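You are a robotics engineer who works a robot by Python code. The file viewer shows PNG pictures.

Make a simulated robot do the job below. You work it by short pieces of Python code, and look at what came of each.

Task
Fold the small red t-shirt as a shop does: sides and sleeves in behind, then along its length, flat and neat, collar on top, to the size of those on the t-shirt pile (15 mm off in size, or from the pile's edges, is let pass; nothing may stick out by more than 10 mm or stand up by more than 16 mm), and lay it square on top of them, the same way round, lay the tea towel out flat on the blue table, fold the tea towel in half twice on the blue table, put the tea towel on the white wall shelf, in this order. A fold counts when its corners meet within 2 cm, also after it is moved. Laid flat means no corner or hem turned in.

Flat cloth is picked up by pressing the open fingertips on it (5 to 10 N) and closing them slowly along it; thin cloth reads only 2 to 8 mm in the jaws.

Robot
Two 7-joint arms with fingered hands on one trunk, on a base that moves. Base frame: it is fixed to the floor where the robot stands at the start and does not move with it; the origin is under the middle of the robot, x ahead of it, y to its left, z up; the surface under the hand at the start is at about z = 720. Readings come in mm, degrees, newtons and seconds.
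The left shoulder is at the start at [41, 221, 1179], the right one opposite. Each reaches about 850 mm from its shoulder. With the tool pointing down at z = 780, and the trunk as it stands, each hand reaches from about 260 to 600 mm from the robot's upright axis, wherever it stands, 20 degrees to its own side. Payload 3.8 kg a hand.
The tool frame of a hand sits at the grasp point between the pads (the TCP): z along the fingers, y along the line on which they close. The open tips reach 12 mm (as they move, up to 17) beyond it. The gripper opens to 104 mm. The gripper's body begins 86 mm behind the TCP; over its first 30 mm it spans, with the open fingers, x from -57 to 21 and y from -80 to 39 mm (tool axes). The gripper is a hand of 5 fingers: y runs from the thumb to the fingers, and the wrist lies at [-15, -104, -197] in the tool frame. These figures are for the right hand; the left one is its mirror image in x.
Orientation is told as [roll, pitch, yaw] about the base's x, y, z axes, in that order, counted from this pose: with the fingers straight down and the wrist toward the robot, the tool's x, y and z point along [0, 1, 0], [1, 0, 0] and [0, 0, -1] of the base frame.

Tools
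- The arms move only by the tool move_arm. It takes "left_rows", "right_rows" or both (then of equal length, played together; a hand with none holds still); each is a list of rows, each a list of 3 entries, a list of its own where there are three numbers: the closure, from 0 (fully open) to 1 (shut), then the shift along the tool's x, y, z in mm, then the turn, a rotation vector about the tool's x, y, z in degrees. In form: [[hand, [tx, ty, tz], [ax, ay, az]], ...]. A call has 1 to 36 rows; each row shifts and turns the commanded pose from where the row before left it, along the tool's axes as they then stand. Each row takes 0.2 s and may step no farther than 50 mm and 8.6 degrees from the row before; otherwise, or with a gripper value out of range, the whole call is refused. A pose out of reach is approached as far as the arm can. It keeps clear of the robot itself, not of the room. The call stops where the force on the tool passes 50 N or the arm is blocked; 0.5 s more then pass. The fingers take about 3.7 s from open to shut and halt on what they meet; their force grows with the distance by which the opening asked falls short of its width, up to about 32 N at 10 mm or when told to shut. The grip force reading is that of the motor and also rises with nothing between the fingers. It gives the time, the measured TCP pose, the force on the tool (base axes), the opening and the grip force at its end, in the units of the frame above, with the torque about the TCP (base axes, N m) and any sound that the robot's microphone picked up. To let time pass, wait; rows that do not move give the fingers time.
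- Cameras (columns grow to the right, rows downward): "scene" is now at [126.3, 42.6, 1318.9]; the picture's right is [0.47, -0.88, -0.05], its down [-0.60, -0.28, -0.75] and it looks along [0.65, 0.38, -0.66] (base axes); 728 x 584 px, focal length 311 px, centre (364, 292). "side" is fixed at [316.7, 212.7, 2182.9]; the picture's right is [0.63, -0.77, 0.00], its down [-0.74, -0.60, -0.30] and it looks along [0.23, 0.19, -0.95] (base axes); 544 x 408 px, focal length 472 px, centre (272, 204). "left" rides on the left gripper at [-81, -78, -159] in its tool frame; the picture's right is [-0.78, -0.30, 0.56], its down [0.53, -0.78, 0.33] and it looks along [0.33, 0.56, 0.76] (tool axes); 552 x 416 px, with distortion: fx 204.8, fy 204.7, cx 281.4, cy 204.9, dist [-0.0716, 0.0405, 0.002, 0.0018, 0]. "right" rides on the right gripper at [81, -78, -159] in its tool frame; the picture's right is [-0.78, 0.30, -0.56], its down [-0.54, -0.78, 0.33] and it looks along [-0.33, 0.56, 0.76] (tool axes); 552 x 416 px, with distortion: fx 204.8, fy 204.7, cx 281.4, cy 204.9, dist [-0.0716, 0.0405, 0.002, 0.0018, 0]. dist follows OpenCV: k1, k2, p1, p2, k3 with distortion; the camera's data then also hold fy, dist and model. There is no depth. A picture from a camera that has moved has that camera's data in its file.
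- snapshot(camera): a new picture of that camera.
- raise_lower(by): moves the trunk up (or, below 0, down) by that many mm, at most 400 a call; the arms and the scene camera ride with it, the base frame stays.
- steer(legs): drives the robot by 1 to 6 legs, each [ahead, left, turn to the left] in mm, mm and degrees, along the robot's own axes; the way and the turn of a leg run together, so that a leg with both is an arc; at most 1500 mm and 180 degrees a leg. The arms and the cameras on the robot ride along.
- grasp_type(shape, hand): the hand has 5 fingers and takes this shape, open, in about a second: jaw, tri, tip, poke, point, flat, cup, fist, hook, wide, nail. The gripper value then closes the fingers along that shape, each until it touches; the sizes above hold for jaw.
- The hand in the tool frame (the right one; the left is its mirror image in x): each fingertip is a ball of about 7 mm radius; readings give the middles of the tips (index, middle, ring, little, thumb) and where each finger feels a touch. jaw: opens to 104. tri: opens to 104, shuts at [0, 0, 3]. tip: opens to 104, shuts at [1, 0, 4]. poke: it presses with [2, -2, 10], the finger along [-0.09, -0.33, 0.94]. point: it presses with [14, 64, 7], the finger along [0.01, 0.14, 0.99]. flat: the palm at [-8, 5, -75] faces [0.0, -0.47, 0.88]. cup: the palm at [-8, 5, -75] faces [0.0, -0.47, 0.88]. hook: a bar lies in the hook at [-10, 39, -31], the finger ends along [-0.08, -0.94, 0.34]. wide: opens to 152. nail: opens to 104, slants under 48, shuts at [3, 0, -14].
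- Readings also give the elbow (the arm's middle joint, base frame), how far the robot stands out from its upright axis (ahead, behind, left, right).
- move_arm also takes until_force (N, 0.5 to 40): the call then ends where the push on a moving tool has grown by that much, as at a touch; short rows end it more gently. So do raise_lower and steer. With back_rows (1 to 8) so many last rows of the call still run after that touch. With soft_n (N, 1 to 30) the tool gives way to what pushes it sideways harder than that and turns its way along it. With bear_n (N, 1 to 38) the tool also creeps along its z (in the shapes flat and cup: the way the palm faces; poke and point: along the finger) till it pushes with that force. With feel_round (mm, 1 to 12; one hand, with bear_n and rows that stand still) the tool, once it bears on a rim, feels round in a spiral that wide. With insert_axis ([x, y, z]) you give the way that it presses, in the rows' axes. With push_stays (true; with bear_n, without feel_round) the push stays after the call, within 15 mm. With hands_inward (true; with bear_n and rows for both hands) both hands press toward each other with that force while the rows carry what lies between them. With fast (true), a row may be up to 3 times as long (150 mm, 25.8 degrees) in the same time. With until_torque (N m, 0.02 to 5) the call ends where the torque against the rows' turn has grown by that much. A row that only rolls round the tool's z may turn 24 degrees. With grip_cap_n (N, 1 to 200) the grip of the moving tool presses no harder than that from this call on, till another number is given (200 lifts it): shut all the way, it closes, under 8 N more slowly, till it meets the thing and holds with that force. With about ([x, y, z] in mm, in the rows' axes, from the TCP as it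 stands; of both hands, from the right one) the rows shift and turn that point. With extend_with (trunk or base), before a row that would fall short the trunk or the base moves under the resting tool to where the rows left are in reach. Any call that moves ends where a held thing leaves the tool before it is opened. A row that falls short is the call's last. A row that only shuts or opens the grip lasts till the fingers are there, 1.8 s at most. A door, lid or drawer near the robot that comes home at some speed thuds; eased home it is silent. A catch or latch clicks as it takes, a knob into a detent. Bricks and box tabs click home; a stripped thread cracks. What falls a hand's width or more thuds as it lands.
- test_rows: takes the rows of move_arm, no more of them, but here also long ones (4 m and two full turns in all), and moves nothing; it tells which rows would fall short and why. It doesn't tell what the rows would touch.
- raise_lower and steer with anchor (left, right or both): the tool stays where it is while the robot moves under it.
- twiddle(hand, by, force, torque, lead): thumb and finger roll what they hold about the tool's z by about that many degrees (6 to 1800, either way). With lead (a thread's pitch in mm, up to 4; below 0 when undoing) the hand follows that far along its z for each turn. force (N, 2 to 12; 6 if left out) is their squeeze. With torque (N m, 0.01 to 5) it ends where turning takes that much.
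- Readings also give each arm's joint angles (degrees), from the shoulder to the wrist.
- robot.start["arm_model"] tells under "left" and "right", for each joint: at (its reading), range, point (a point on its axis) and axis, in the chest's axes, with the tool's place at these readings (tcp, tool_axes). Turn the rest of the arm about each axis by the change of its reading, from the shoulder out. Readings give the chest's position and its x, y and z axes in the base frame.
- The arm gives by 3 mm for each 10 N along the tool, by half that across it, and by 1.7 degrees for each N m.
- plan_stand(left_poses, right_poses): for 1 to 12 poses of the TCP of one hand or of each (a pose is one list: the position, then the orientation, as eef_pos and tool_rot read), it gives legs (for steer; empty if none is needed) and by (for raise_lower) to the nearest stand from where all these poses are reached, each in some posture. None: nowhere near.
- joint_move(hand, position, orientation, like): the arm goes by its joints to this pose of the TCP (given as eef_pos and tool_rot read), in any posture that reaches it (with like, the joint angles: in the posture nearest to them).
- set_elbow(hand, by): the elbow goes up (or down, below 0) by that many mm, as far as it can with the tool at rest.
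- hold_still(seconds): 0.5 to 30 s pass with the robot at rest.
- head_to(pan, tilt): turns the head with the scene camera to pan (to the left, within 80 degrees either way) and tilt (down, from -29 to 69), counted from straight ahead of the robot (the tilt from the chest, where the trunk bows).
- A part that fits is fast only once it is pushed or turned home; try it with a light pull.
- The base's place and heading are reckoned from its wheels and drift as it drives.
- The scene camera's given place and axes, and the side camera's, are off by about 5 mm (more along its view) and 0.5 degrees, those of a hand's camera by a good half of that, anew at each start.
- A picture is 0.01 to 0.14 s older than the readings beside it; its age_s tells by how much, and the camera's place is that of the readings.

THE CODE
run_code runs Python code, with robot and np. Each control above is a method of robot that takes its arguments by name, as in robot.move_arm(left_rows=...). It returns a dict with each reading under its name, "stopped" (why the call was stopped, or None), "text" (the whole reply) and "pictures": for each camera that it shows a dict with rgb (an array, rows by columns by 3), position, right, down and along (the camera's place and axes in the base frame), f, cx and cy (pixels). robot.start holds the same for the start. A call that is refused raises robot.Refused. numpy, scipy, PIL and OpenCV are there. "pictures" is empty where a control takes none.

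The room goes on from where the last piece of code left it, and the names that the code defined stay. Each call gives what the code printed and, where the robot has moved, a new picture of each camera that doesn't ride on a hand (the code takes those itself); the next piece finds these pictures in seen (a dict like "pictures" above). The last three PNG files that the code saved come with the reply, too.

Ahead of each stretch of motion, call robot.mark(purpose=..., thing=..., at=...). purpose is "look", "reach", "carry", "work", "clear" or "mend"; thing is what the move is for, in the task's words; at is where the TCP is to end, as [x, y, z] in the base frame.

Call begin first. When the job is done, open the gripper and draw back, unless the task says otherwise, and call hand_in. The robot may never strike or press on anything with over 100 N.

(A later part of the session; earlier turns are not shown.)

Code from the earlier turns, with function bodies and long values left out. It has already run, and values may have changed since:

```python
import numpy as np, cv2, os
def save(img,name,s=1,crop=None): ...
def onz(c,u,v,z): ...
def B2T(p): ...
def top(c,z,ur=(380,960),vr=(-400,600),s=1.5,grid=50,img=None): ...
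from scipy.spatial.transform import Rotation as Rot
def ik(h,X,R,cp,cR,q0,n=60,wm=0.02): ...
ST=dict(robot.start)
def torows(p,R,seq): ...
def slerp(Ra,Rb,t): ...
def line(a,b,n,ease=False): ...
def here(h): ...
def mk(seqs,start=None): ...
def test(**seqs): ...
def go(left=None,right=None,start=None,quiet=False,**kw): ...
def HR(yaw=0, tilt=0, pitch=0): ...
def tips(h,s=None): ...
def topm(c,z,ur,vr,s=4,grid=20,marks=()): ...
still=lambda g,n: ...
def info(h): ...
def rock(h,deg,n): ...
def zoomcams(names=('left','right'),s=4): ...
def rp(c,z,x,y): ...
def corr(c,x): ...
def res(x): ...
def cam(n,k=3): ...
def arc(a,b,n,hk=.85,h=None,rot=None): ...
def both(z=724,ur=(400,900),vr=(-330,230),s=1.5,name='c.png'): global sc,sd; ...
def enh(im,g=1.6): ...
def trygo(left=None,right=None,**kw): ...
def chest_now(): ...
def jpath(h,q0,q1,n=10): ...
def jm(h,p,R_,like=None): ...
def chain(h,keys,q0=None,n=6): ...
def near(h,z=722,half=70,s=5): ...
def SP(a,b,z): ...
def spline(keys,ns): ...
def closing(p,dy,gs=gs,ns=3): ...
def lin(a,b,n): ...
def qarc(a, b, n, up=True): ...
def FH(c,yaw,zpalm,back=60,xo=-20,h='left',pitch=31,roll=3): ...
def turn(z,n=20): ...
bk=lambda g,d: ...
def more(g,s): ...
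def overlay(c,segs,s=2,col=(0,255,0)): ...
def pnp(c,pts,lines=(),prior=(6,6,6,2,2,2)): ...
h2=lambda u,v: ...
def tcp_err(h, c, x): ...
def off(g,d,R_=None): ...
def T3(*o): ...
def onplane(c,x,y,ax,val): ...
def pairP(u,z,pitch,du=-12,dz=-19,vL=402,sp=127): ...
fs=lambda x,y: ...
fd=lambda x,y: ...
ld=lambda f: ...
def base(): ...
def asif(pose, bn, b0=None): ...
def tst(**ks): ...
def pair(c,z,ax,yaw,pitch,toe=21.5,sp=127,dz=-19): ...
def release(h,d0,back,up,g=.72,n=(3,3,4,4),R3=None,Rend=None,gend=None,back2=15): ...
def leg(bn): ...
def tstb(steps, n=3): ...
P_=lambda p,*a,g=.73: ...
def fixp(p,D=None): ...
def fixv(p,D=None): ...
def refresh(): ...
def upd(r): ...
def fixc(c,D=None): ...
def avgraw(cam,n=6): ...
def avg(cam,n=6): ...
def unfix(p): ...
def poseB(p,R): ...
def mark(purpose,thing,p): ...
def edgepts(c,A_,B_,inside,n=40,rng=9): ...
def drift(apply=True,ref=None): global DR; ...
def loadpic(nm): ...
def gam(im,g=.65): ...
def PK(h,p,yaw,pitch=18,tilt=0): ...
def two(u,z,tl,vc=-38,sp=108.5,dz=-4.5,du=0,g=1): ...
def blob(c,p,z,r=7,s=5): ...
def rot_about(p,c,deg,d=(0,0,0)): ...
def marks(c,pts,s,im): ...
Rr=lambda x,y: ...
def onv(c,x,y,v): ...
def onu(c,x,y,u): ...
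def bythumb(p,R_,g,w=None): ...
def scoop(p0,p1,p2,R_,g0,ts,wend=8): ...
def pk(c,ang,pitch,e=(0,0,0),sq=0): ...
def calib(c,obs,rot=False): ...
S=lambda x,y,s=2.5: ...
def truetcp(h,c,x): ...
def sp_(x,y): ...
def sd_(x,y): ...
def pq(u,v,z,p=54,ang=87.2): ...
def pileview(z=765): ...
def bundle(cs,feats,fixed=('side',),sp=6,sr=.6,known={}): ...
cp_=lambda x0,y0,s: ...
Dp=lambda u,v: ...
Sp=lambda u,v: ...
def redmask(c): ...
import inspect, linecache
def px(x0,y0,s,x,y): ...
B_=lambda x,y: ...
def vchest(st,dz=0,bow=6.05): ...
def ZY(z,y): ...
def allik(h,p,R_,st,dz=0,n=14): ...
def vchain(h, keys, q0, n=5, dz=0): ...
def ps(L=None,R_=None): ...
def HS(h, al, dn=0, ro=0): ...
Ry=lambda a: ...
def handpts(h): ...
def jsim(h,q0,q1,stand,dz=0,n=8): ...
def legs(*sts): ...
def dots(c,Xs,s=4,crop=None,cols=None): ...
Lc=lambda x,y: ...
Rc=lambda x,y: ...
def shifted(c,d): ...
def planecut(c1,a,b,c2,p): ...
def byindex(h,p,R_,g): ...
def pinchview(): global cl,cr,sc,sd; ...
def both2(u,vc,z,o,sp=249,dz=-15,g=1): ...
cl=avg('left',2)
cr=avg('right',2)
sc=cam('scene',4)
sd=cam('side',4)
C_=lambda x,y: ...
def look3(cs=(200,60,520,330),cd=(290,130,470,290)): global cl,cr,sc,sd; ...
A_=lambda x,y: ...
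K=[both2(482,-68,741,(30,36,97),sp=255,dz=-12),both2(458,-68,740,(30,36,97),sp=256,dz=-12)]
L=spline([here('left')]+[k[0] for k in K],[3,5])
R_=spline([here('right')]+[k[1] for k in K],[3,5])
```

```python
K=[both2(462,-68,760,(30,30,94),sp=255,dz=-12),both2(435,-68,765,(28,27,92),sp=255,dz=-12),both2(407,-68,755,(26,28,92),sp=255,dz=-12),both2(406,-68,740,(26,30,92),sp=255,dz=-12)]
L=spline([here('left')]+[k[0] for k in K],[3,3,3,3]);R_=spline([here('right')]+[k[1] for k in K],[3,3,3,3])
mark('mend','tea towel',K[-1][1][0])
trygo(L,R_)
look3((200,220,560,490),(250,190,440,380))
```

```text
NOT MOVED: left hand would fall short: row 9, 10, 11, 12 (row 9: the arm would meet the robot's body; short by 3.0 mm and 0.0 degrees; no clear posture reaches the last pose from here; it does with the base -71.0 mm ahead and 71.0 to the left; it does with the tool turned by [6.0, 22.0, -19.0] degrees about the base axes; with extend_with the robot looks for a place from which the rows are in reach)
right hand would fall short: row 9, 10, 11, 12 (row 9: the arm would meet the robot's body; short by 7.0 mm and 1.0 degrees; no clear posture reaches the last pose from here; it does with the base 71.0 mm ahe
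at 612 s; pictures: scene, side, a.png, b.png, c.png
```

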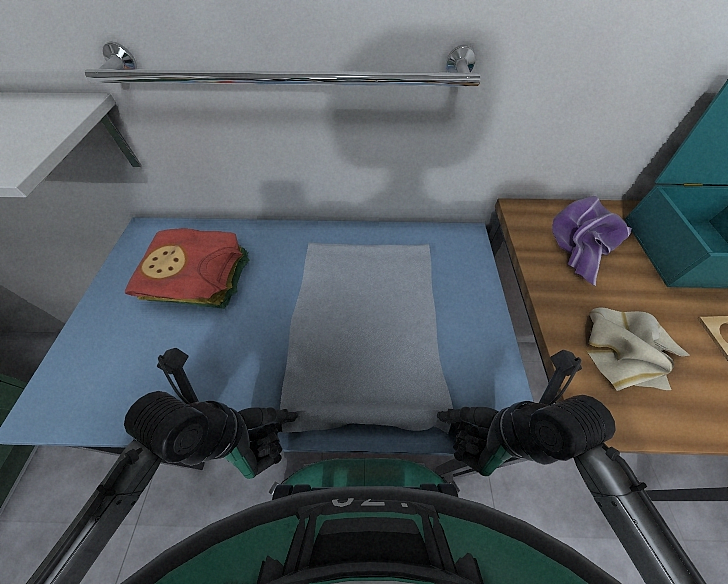

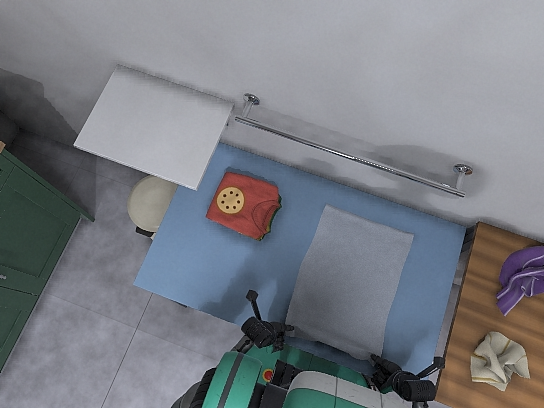

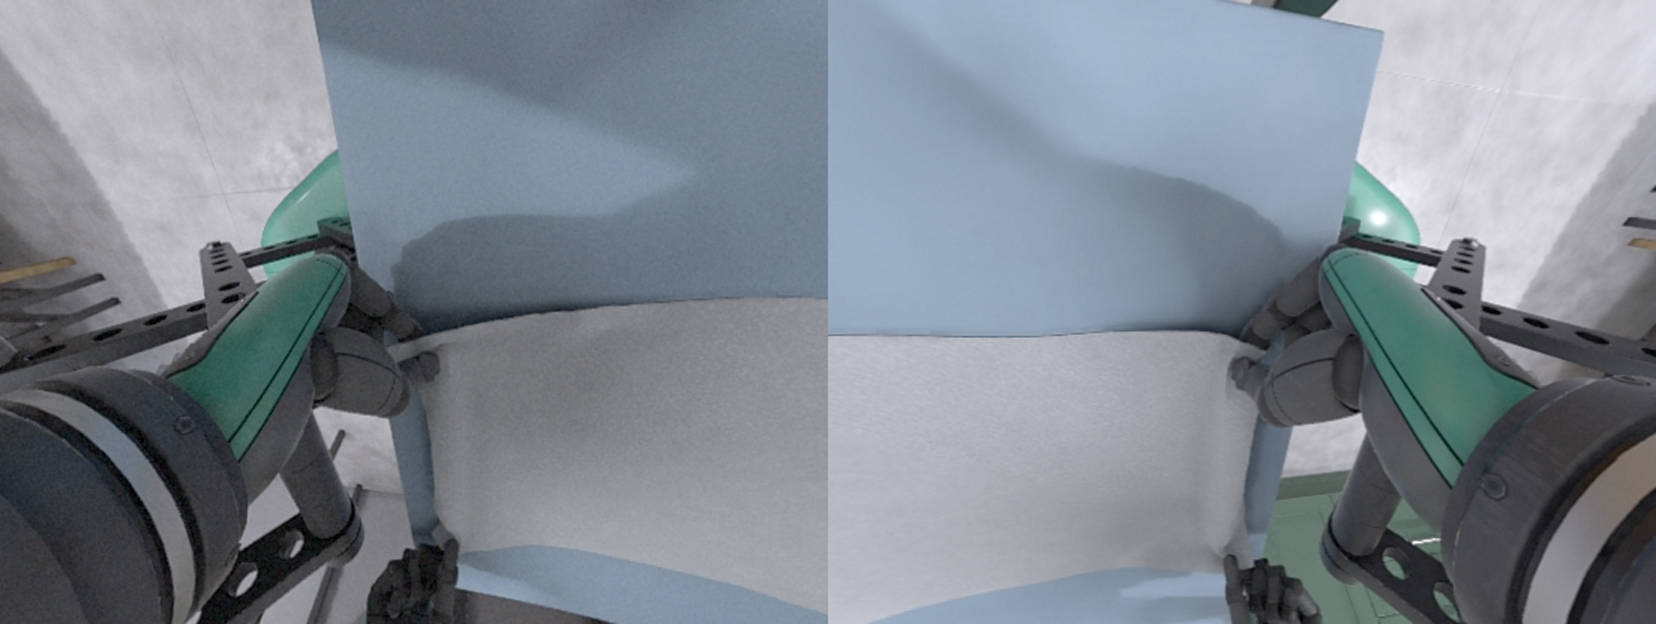

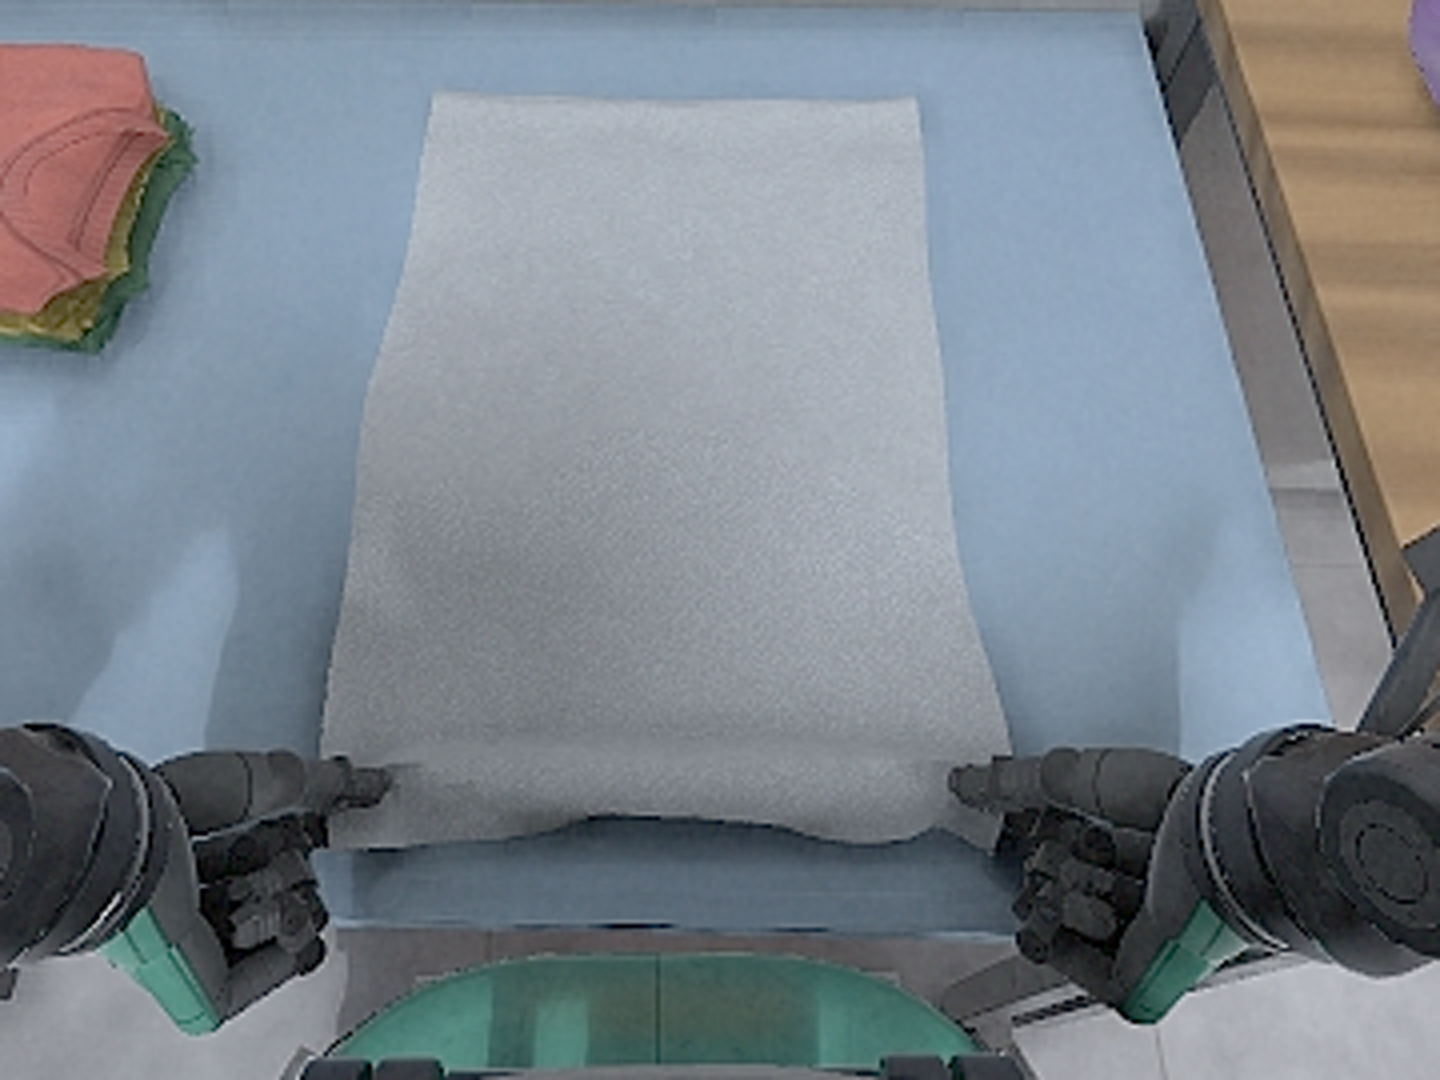

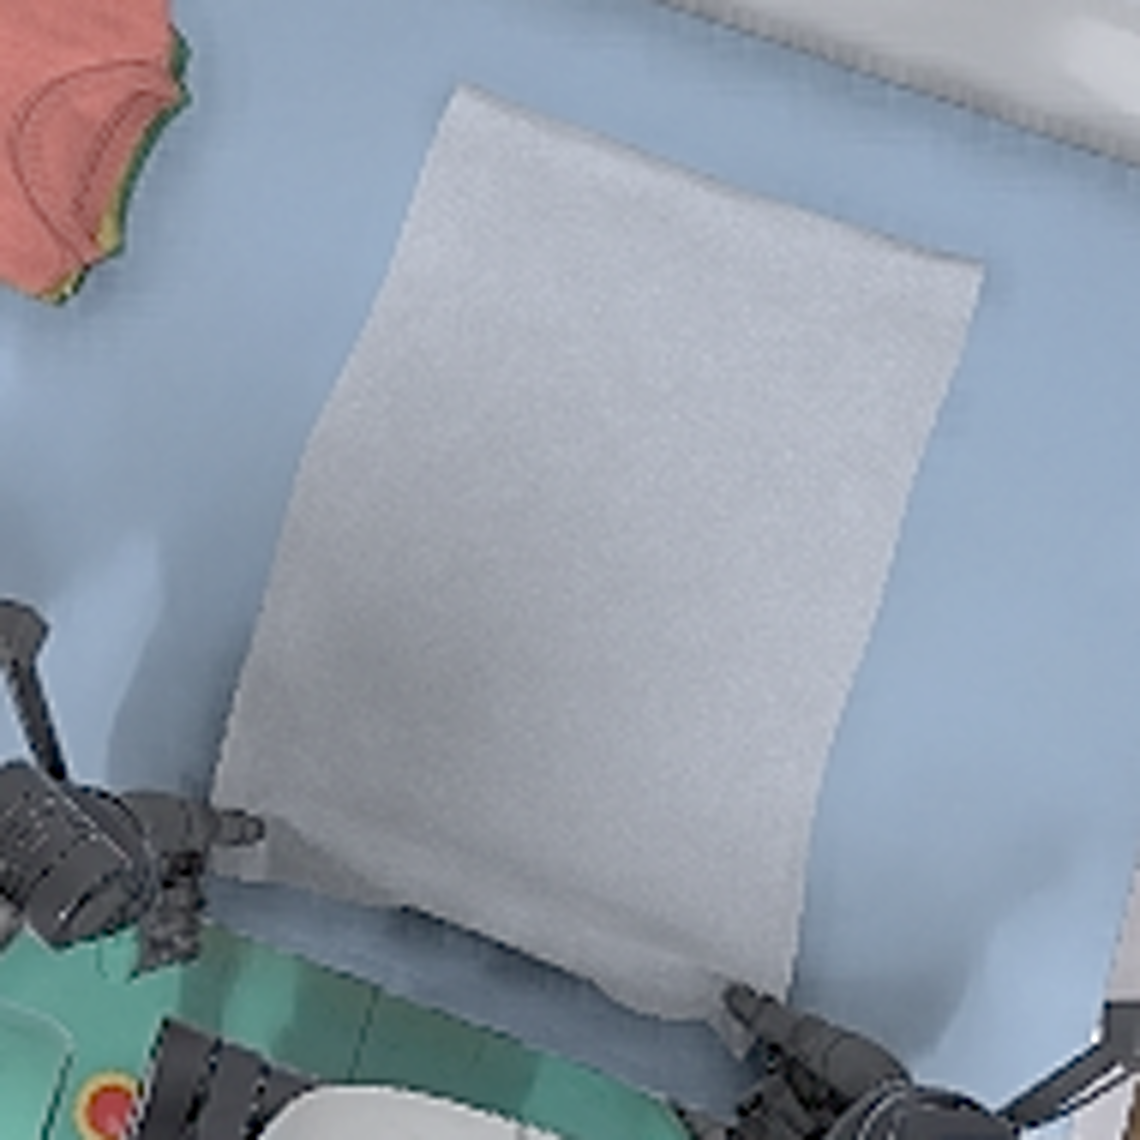

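```python
K=[both2(464,-68,760,(30,30,94),sp=255,dz=-12),both2(440,-68,766,(27,27,92),sp=255,dz=-12),both2(425,-68,762,(24,27,92),sp=255,dz=-12),both2(429,-68,748,(24,30,94),sp=255,dz=-12),both2(443,-68,739,(26,34,95),sp=255,dz=-12)]
L=spline([here('left')]+[k[0] for k in K],[3,3,3,4,3]);R_=spline([here('right')]+[k[1] for k in K],[3,3,3,4,3])
mark('mend','tea towel',K[-1][1][0])
if trygo(L,R_): look3((200,220,560,490),(250,190,440,380))
```

```text
t 615.8 stopped None
  left T [442.9  59.9 744.9] rpyT [  7.3  55.2 125. ] F [ 0.5 -2.   0.9] w 4.3 gf 32.3 q [-38.  27.  -9. 139.  27. -78. 143.] elb [ 92. 283. 972.]
  right T [ 445.5 -195.8  732.8] rpyT [  -7.6   55.6 -125.5] F [-0.4  0.4  0.2] w 4.7 gf 32.3 q [-40.  21.  -5. 137.  26. -77. 137.] elb [  85. -392.  972.]
at 616 s; pictures: scene, side, a.png, b.png, c.png
```

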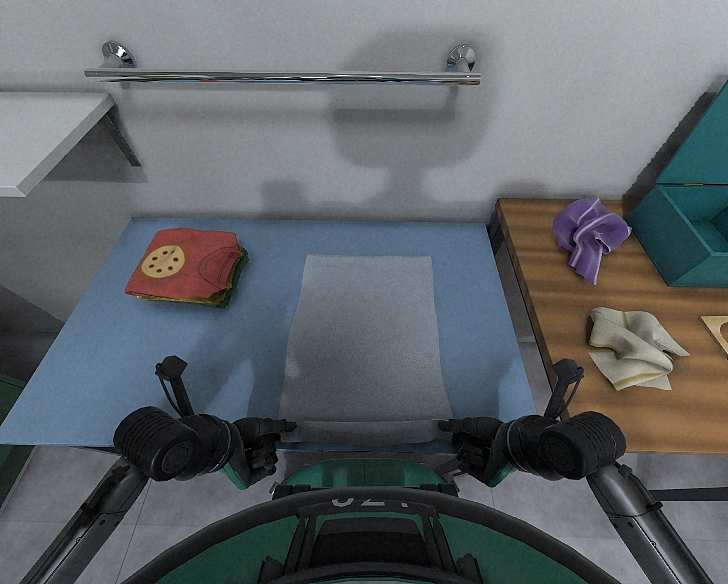

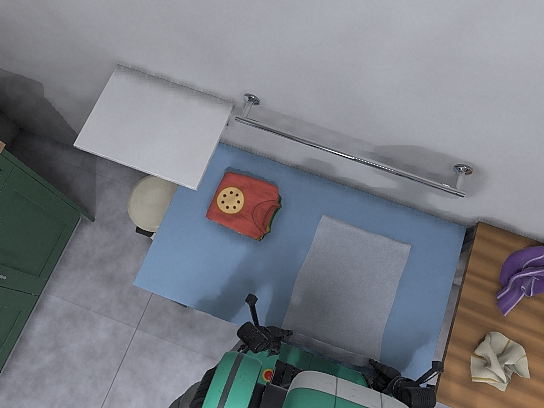

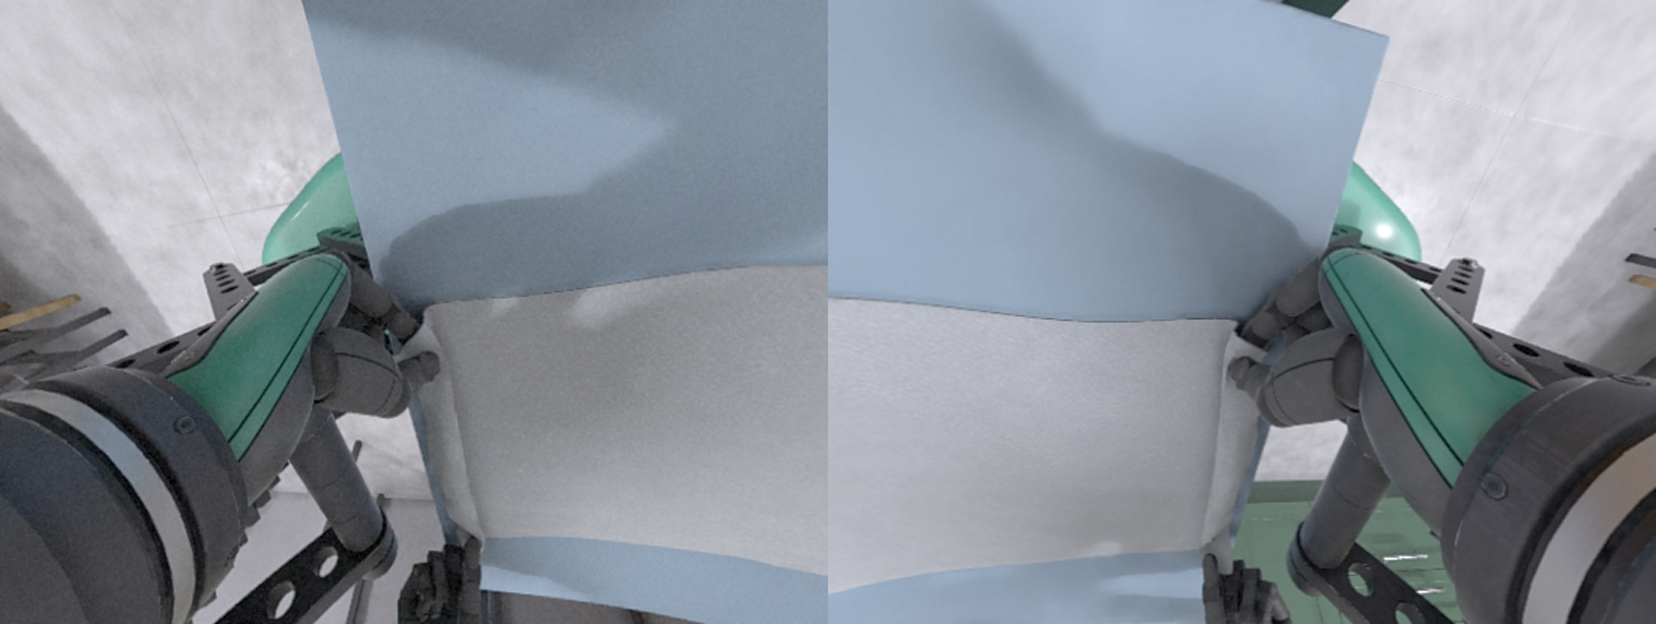

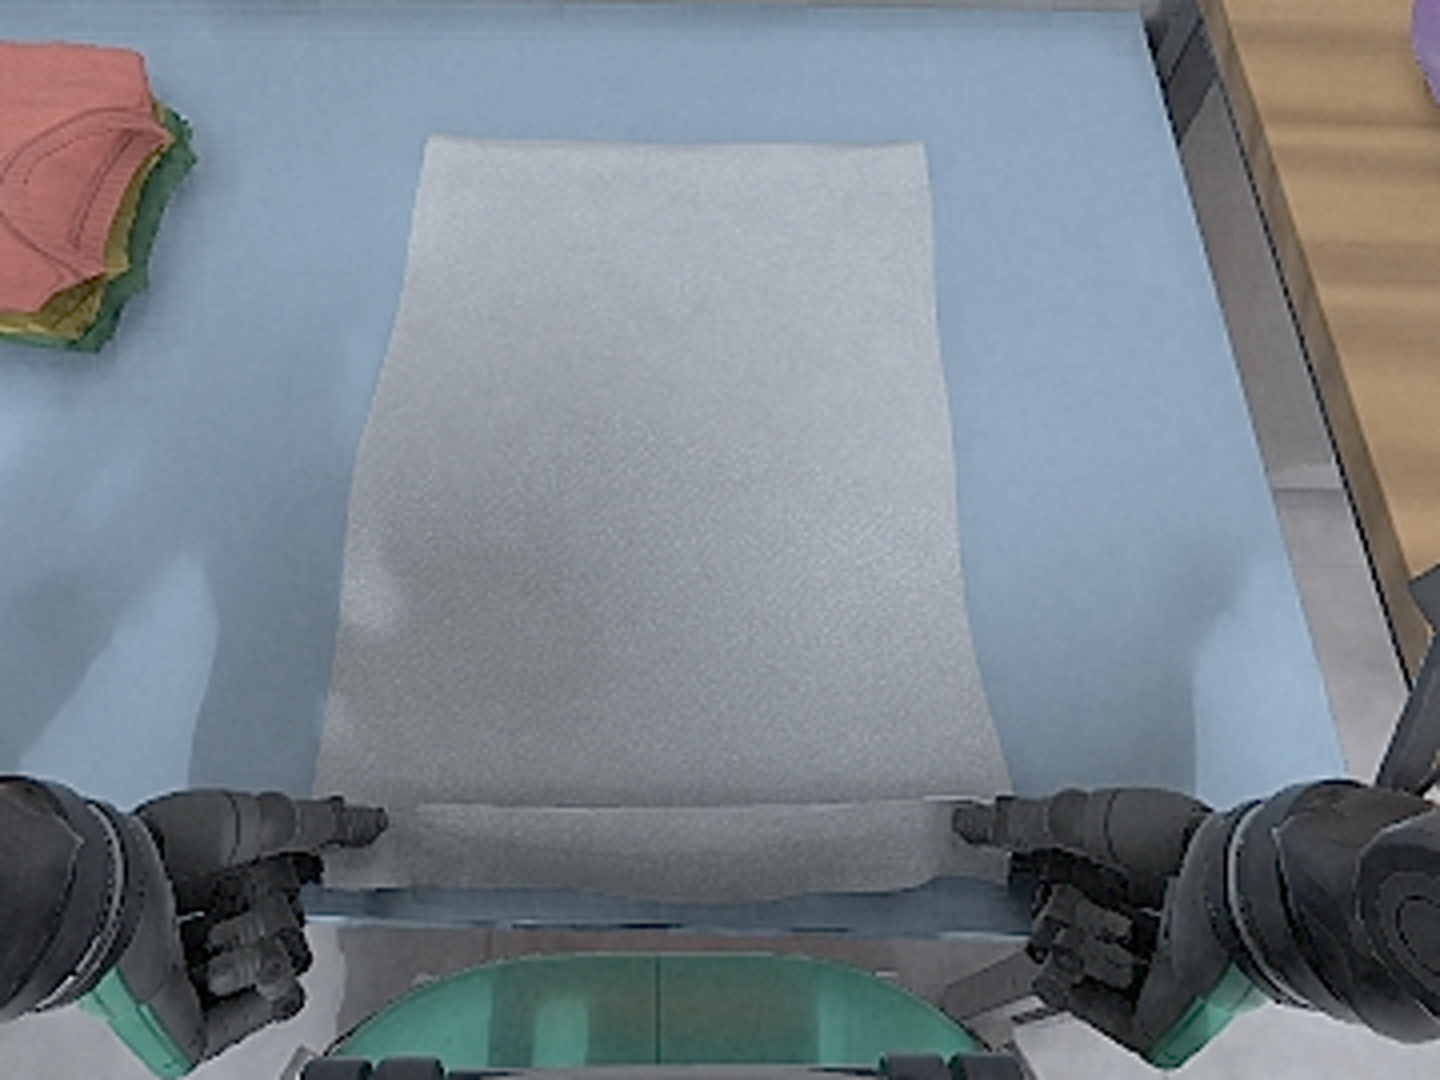

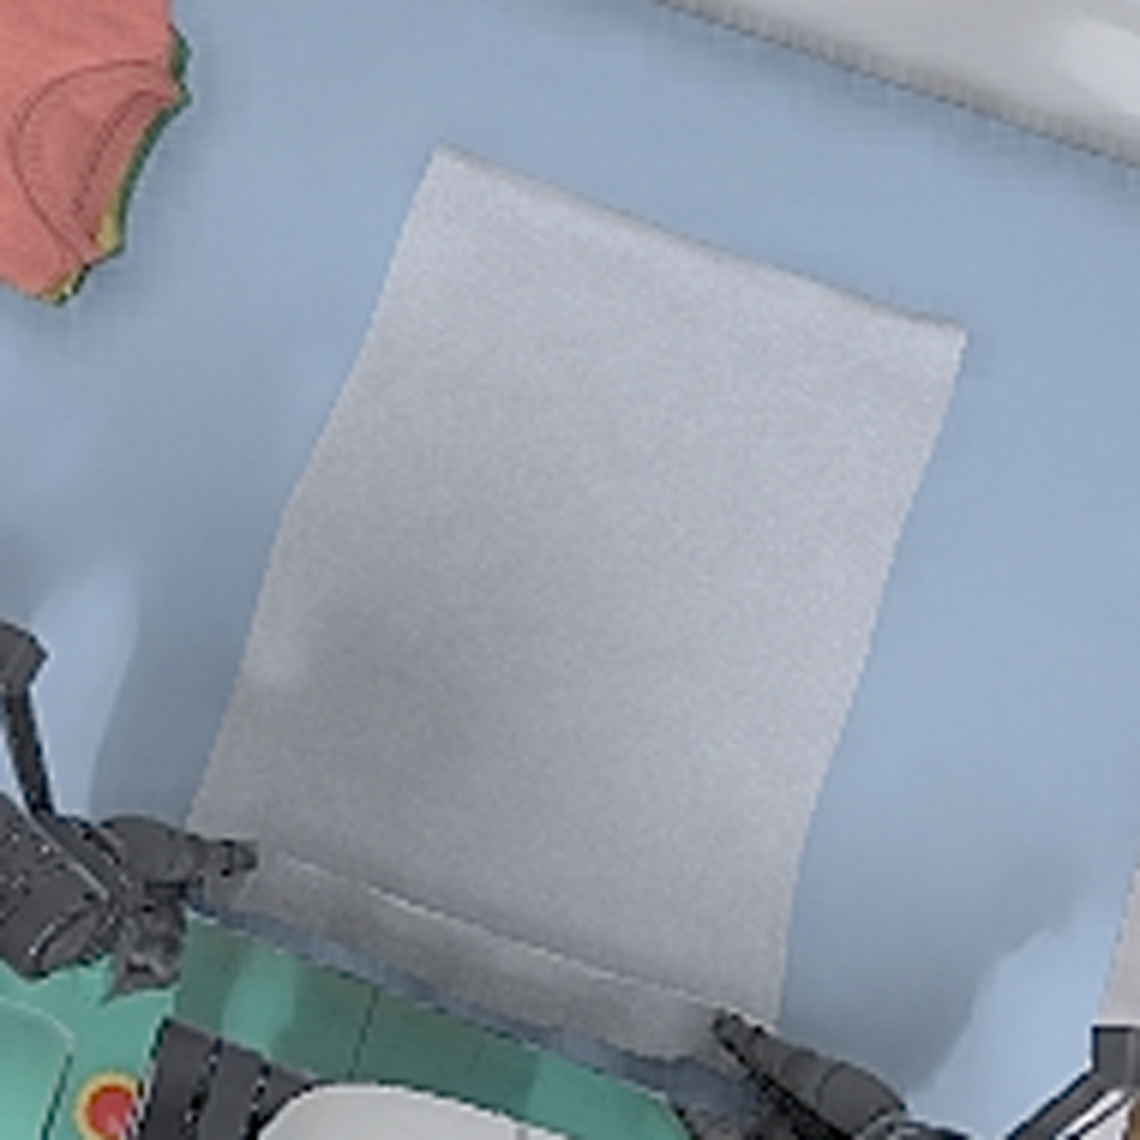

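```python
print([B2T(onz(sc,*px(200,220,4,*p),723)).round() for p in ((428,137),(924,144),(700,902),(450,888))],[B2T(onz(sd,*px(250,190,6,*p),723)).round() for p in ((437,146),(967,326))])
stn=tuple(base())
for yaw in (50,60,70,80):
  for dz in (0,-100):
    cp,cR=vchest(stn,dz);q,e,a,m=ik('right',[843,-200,726],HR(yaw,0,0),cp,cR,[61,25,-51,60,67,-57,-25]);print(yaw,dz,q.round(),round(e),round(m))
print(ST['chest position'],ST['trunk travel left (down, up)'])
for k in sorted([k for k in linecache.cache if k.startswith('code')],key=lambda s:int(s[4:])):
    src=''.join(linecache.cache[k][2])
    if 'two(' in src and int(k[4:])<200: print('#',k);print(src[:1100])
```

```text
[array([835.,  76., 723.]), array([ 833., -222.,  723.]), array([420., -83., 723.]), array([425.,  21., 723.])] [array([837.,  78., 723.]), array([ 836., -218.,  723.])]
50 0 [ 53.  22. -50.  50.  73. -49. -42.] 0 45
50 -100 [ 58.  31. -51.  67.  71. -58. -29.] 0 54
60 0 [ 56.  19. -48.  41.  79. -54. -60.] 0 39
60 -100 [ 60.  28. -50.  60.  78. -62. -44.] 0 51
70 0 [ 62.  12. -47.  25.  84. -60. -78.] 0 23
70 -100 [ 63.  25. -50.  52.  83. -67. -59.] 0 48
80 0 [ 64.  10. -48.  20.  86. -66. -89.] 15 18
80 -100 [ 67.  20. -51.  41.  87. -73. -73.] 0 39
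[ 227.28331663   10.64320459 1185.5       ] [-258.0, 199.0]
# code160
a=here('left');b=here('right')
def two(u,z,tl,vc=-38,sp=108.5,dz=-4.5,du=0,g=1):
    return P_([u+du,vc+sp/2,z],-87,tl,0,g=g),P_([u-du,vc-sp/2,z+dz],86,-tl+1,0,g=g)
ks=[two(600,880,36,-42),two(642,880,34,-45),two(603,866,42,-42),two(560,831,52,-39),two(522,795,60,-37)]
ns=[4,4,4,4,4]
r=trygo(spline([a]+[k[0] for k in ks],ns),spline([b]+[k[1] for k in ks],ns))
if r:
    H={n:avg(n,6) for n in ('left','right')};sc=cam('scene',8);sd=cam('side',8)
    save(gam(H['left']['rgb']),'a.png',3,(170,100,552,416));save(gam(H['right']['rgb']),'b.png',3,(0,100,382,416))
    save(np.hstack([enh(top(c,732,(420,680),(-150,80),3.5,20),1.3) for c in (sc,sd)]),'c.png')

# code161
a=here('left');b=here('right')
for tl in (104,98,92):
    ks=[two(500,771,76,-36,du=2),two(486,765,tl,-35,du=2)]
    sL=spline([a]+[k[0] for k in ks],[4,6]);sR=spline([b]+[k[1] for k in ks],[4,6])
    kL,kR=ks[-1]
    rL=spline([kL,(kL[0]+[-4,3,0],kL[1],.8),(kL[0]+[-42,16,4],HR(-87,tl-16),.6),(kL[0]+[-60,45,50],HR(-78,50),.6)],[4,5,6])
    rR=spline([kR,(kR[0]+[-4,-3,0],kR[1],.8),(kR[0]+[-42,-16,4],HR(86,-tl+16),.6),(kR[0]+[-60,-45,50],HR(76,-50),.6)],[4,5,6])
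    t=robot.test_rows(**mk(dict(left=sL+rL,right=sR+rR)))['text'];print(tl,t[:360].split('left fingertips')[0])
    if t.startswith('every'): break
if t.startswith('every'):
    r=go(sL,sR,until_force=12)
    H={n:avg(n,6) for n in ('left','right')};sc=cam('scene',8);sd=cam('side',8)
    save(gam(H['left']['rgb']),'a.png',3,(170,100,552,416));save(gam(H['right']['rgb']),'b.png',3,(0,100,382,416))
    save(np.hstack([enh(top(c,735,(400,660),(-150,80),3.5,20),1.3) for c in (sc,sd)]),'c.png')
at 616 s; pictures: none, as the robot has not moved
```

```python
def rel1(h,g=.74):
    a=here(h);s=1 if h=='left' else -1;y=a[1][:,1];w=104*(1-g)-4.5
    k1=(a[0]-y*(w/2)+[0,0,1],a[1],g);k2=(k1[0]+[-3,s*42,2],a[1],g)
    return [(a[0]*(1-t)+k1[0]*t,a[1],round(.96-(.96-g)*t,3)) for t in (.25,.5,.75,1,1)],k1,k2
sq={}
for h,vt in (('left',46),('right',-194)):
    s=1 if h=='left' else -1;o,k1,k2=rel1(h)
    Rf=HR(-s*57,0,0);Ra=k1[1]
    k3=(k2[0]+[55,s*12,55],HS(h,32,32,55),.74);k4=(np.array([610,vt+s*35,835.]),HS(h,40,38,0),.74)
    sq[h]=o+spline([k1,k2,k3,k4],[5,7,8])
    print(h,min((p+handpts(h)@R.T)[:,2].min() for p,R,g in sq[h][10:]),np.degrees(Rot.from_matrix(k4[1].T@Rf).magnitude()))
mark('clear','tea towel',sq['right'][-1][0])
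if trygo(sq['left'],sq['right']): look3((200,220,560,490),(250,190,440,380))
```

```text
left 724.4359440810995 106.89502210564541
right 712.0773959826406 106.89502210564541
NOT MOVED: left hand would fall short: row 13, 14, 15 (row 13: joint 4 at its end (1 is at the shoulder); short by 7.0 mm and 3.0 degrees; another posture of the arm reaches the last pose; with extend_with the robot looks for a place from which the rows are in reach)
right hand would fall short: row 15, 16 (row 15: joint 4 at its end (1 is at the shoulder); short by 15.0 mm and 5.0 degrees; another posture of the arm reaches the last pose; with extend_with the robot looks for a place from which the rows are in reach)
left fingertips at the last pose, as now bent (base frame): [[559.0, 295.0, 835.0], [506
at 616 s; pictures: scene, side
```

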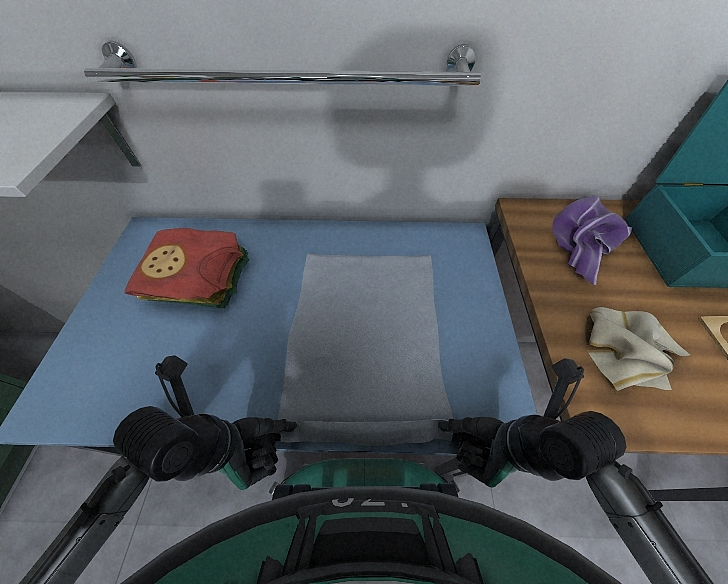

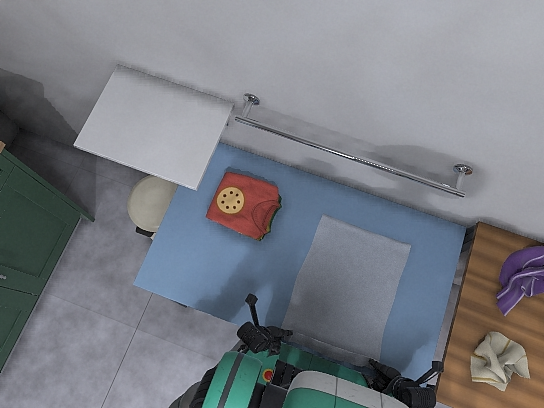

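```python
sq={}
for h,vt in (('left',46),('right',-194)):
    s=1 if h=='left' else -1;o,k1,k2=rel1(h)
    k2=(k2[0]+[3,s*4,0],k2[1],k2[2])
    k3=(k2[0]+[105,s*10,35],HS(h,30,32,60),.74);k4=(np.array([680,vt+s*30,825.]),HS(h,40,38,0),.74)
    sq[h]=o+spline([k1,k2,k3,k4],[5,7,9])
mark('clear','tea towel',sq['right'][-1][0])
print('left hand nearest to pile: max v',[(p+handpts('left')@R.T)[:,1].max().round() for p,R,g in sq['left'][-8::2]])
if trygo(sq['left'],sq['right']): look3((200,220,560,490),(250,190,440,380))
```

```text
left hand nearest to pile: max v [np.float64(189.0), np.float64(183.0), np.float64(179.0), np.float64(175.0)]
t 621.5 stopped None
  left T [679.8  75.7 825.7] rpyT [-52.3   0.1  39.7] F [ 0.5 -1.9  0.4] w 25.0 gf 0.0 q [ -8.  36. -23. 124. -12. -43. 109.] elb [219. 317. 938.]
  right T [ 679.2 -222.7  824.9] rpyT [ 51.7  -0.5 -39.6] F [-0.6  0.8  0.5] w 27.3 gf 0.1 q [-14.  34. -16. 125. -10. -41. 104.] elb [ 205. -441.  939.]
at 621 s; pictures: scene, side, a.png, b.png, c.png
```

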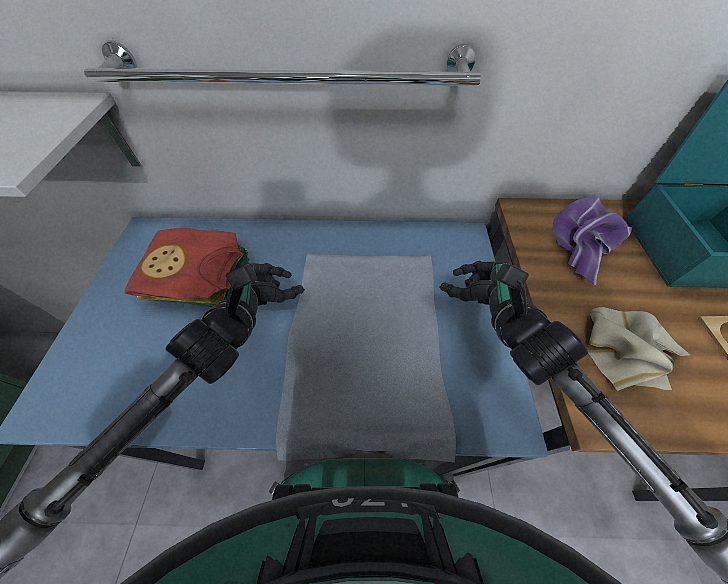

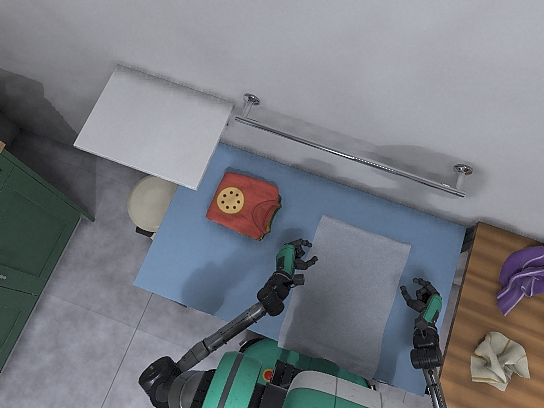

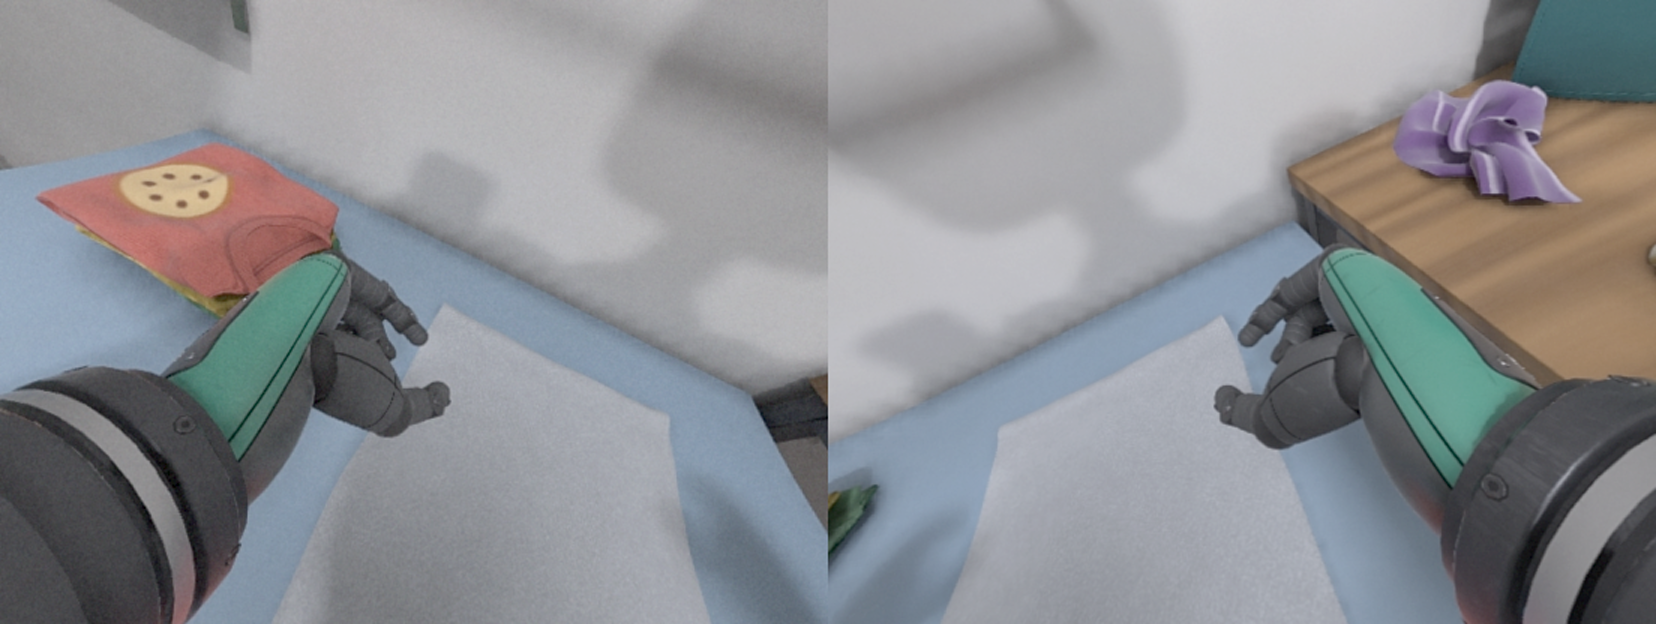

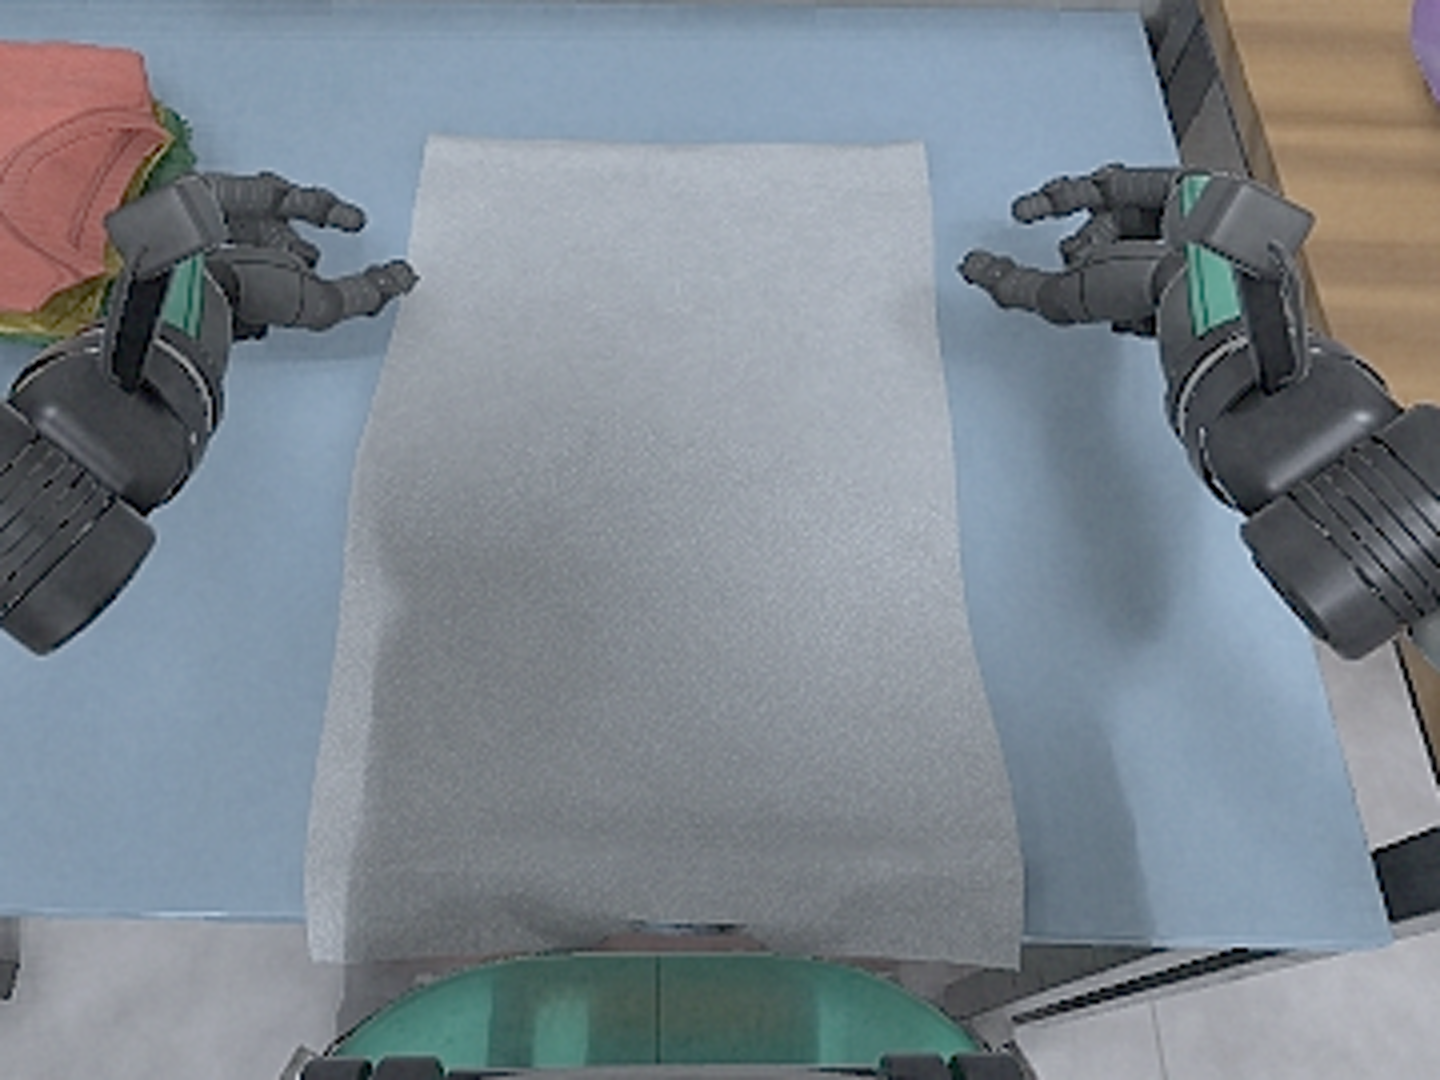

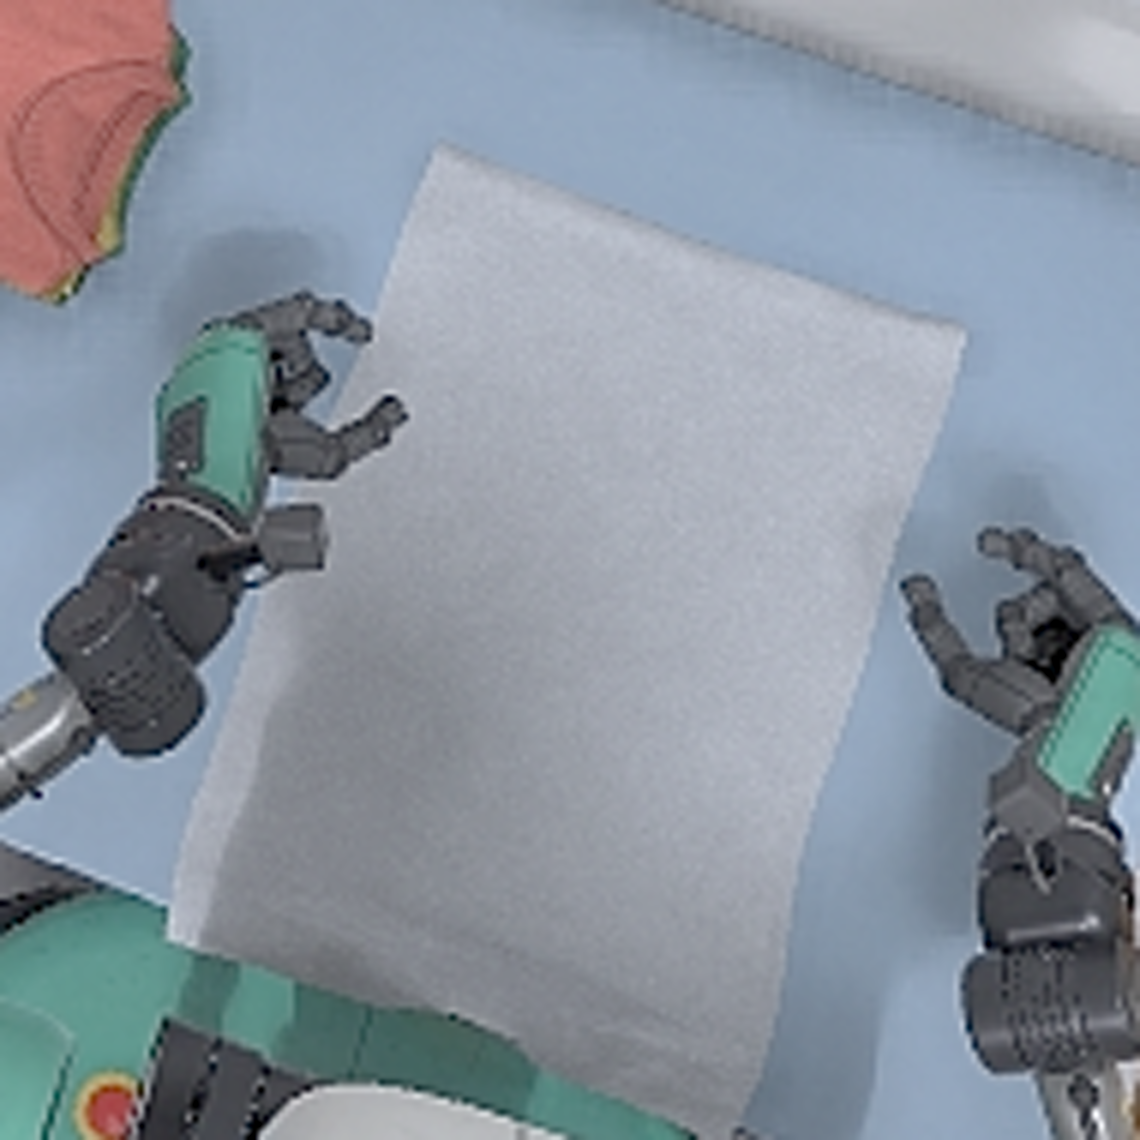

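```python
YW=57
tl_=(np.array([810,46,752.]),HR(-YW,0,0),.74);tr_=(np.array([805,-195,745.]),HR(YW,0,0),.74)
L=spline([here('left'),(np.array([770,56,800.]),slerp(here('left')[1],tl_[1],.68),.74),tl_],[11,7])
R_=spline([here('right'),(np.array([766,-205,796.]),slerp(here('right')[1],tr_[1],.68),.74),tr_],[11,7])
mark('reach','tea towel',[805,-195,724])
def cornerview(Xs=()):
    global cl,cr,sc,sd
    cl=avg('left',5);cr=avg('right',5);sc=cam('scene',6);sd=cam('side',6)
    save(np.hstack([dots(cl,list(Xs),4,(190,150,380,350)),dots(cr,list(Xs),4,(180,150,370,350))]),'a.png')
    save(np.hstack([enh(top(c,723,(370,900),(-280,140),2,50),1.3) for c in (sc,sd)]),'b.png')
if trygo(L,R_): cornerview([[836,77,723],[834,-220,723]])
```

```text
t 625.4 stopped None
  left T [810.7  46.8 751.3] rpyT [  0.1   0.  -57. ] F [0.1 0.2 0. ] w 25.0 gf 0.0 q [ 66.  30. -79.  62.  92. -42. -38.] elb [ 485.  282. 1052.]
  right T [ 804.5 -194.7  744.5] rpyT [ 0.2 -0.1 56.9] F [-0.4  0.7  0.6] w 27.3 gf 0.2 q [ 62.  35. -76.  66.  91. -42. -39.] elb [ 480. -428. 1047.]
at 625 s; pictures: scene, side, a.png, b.png
```

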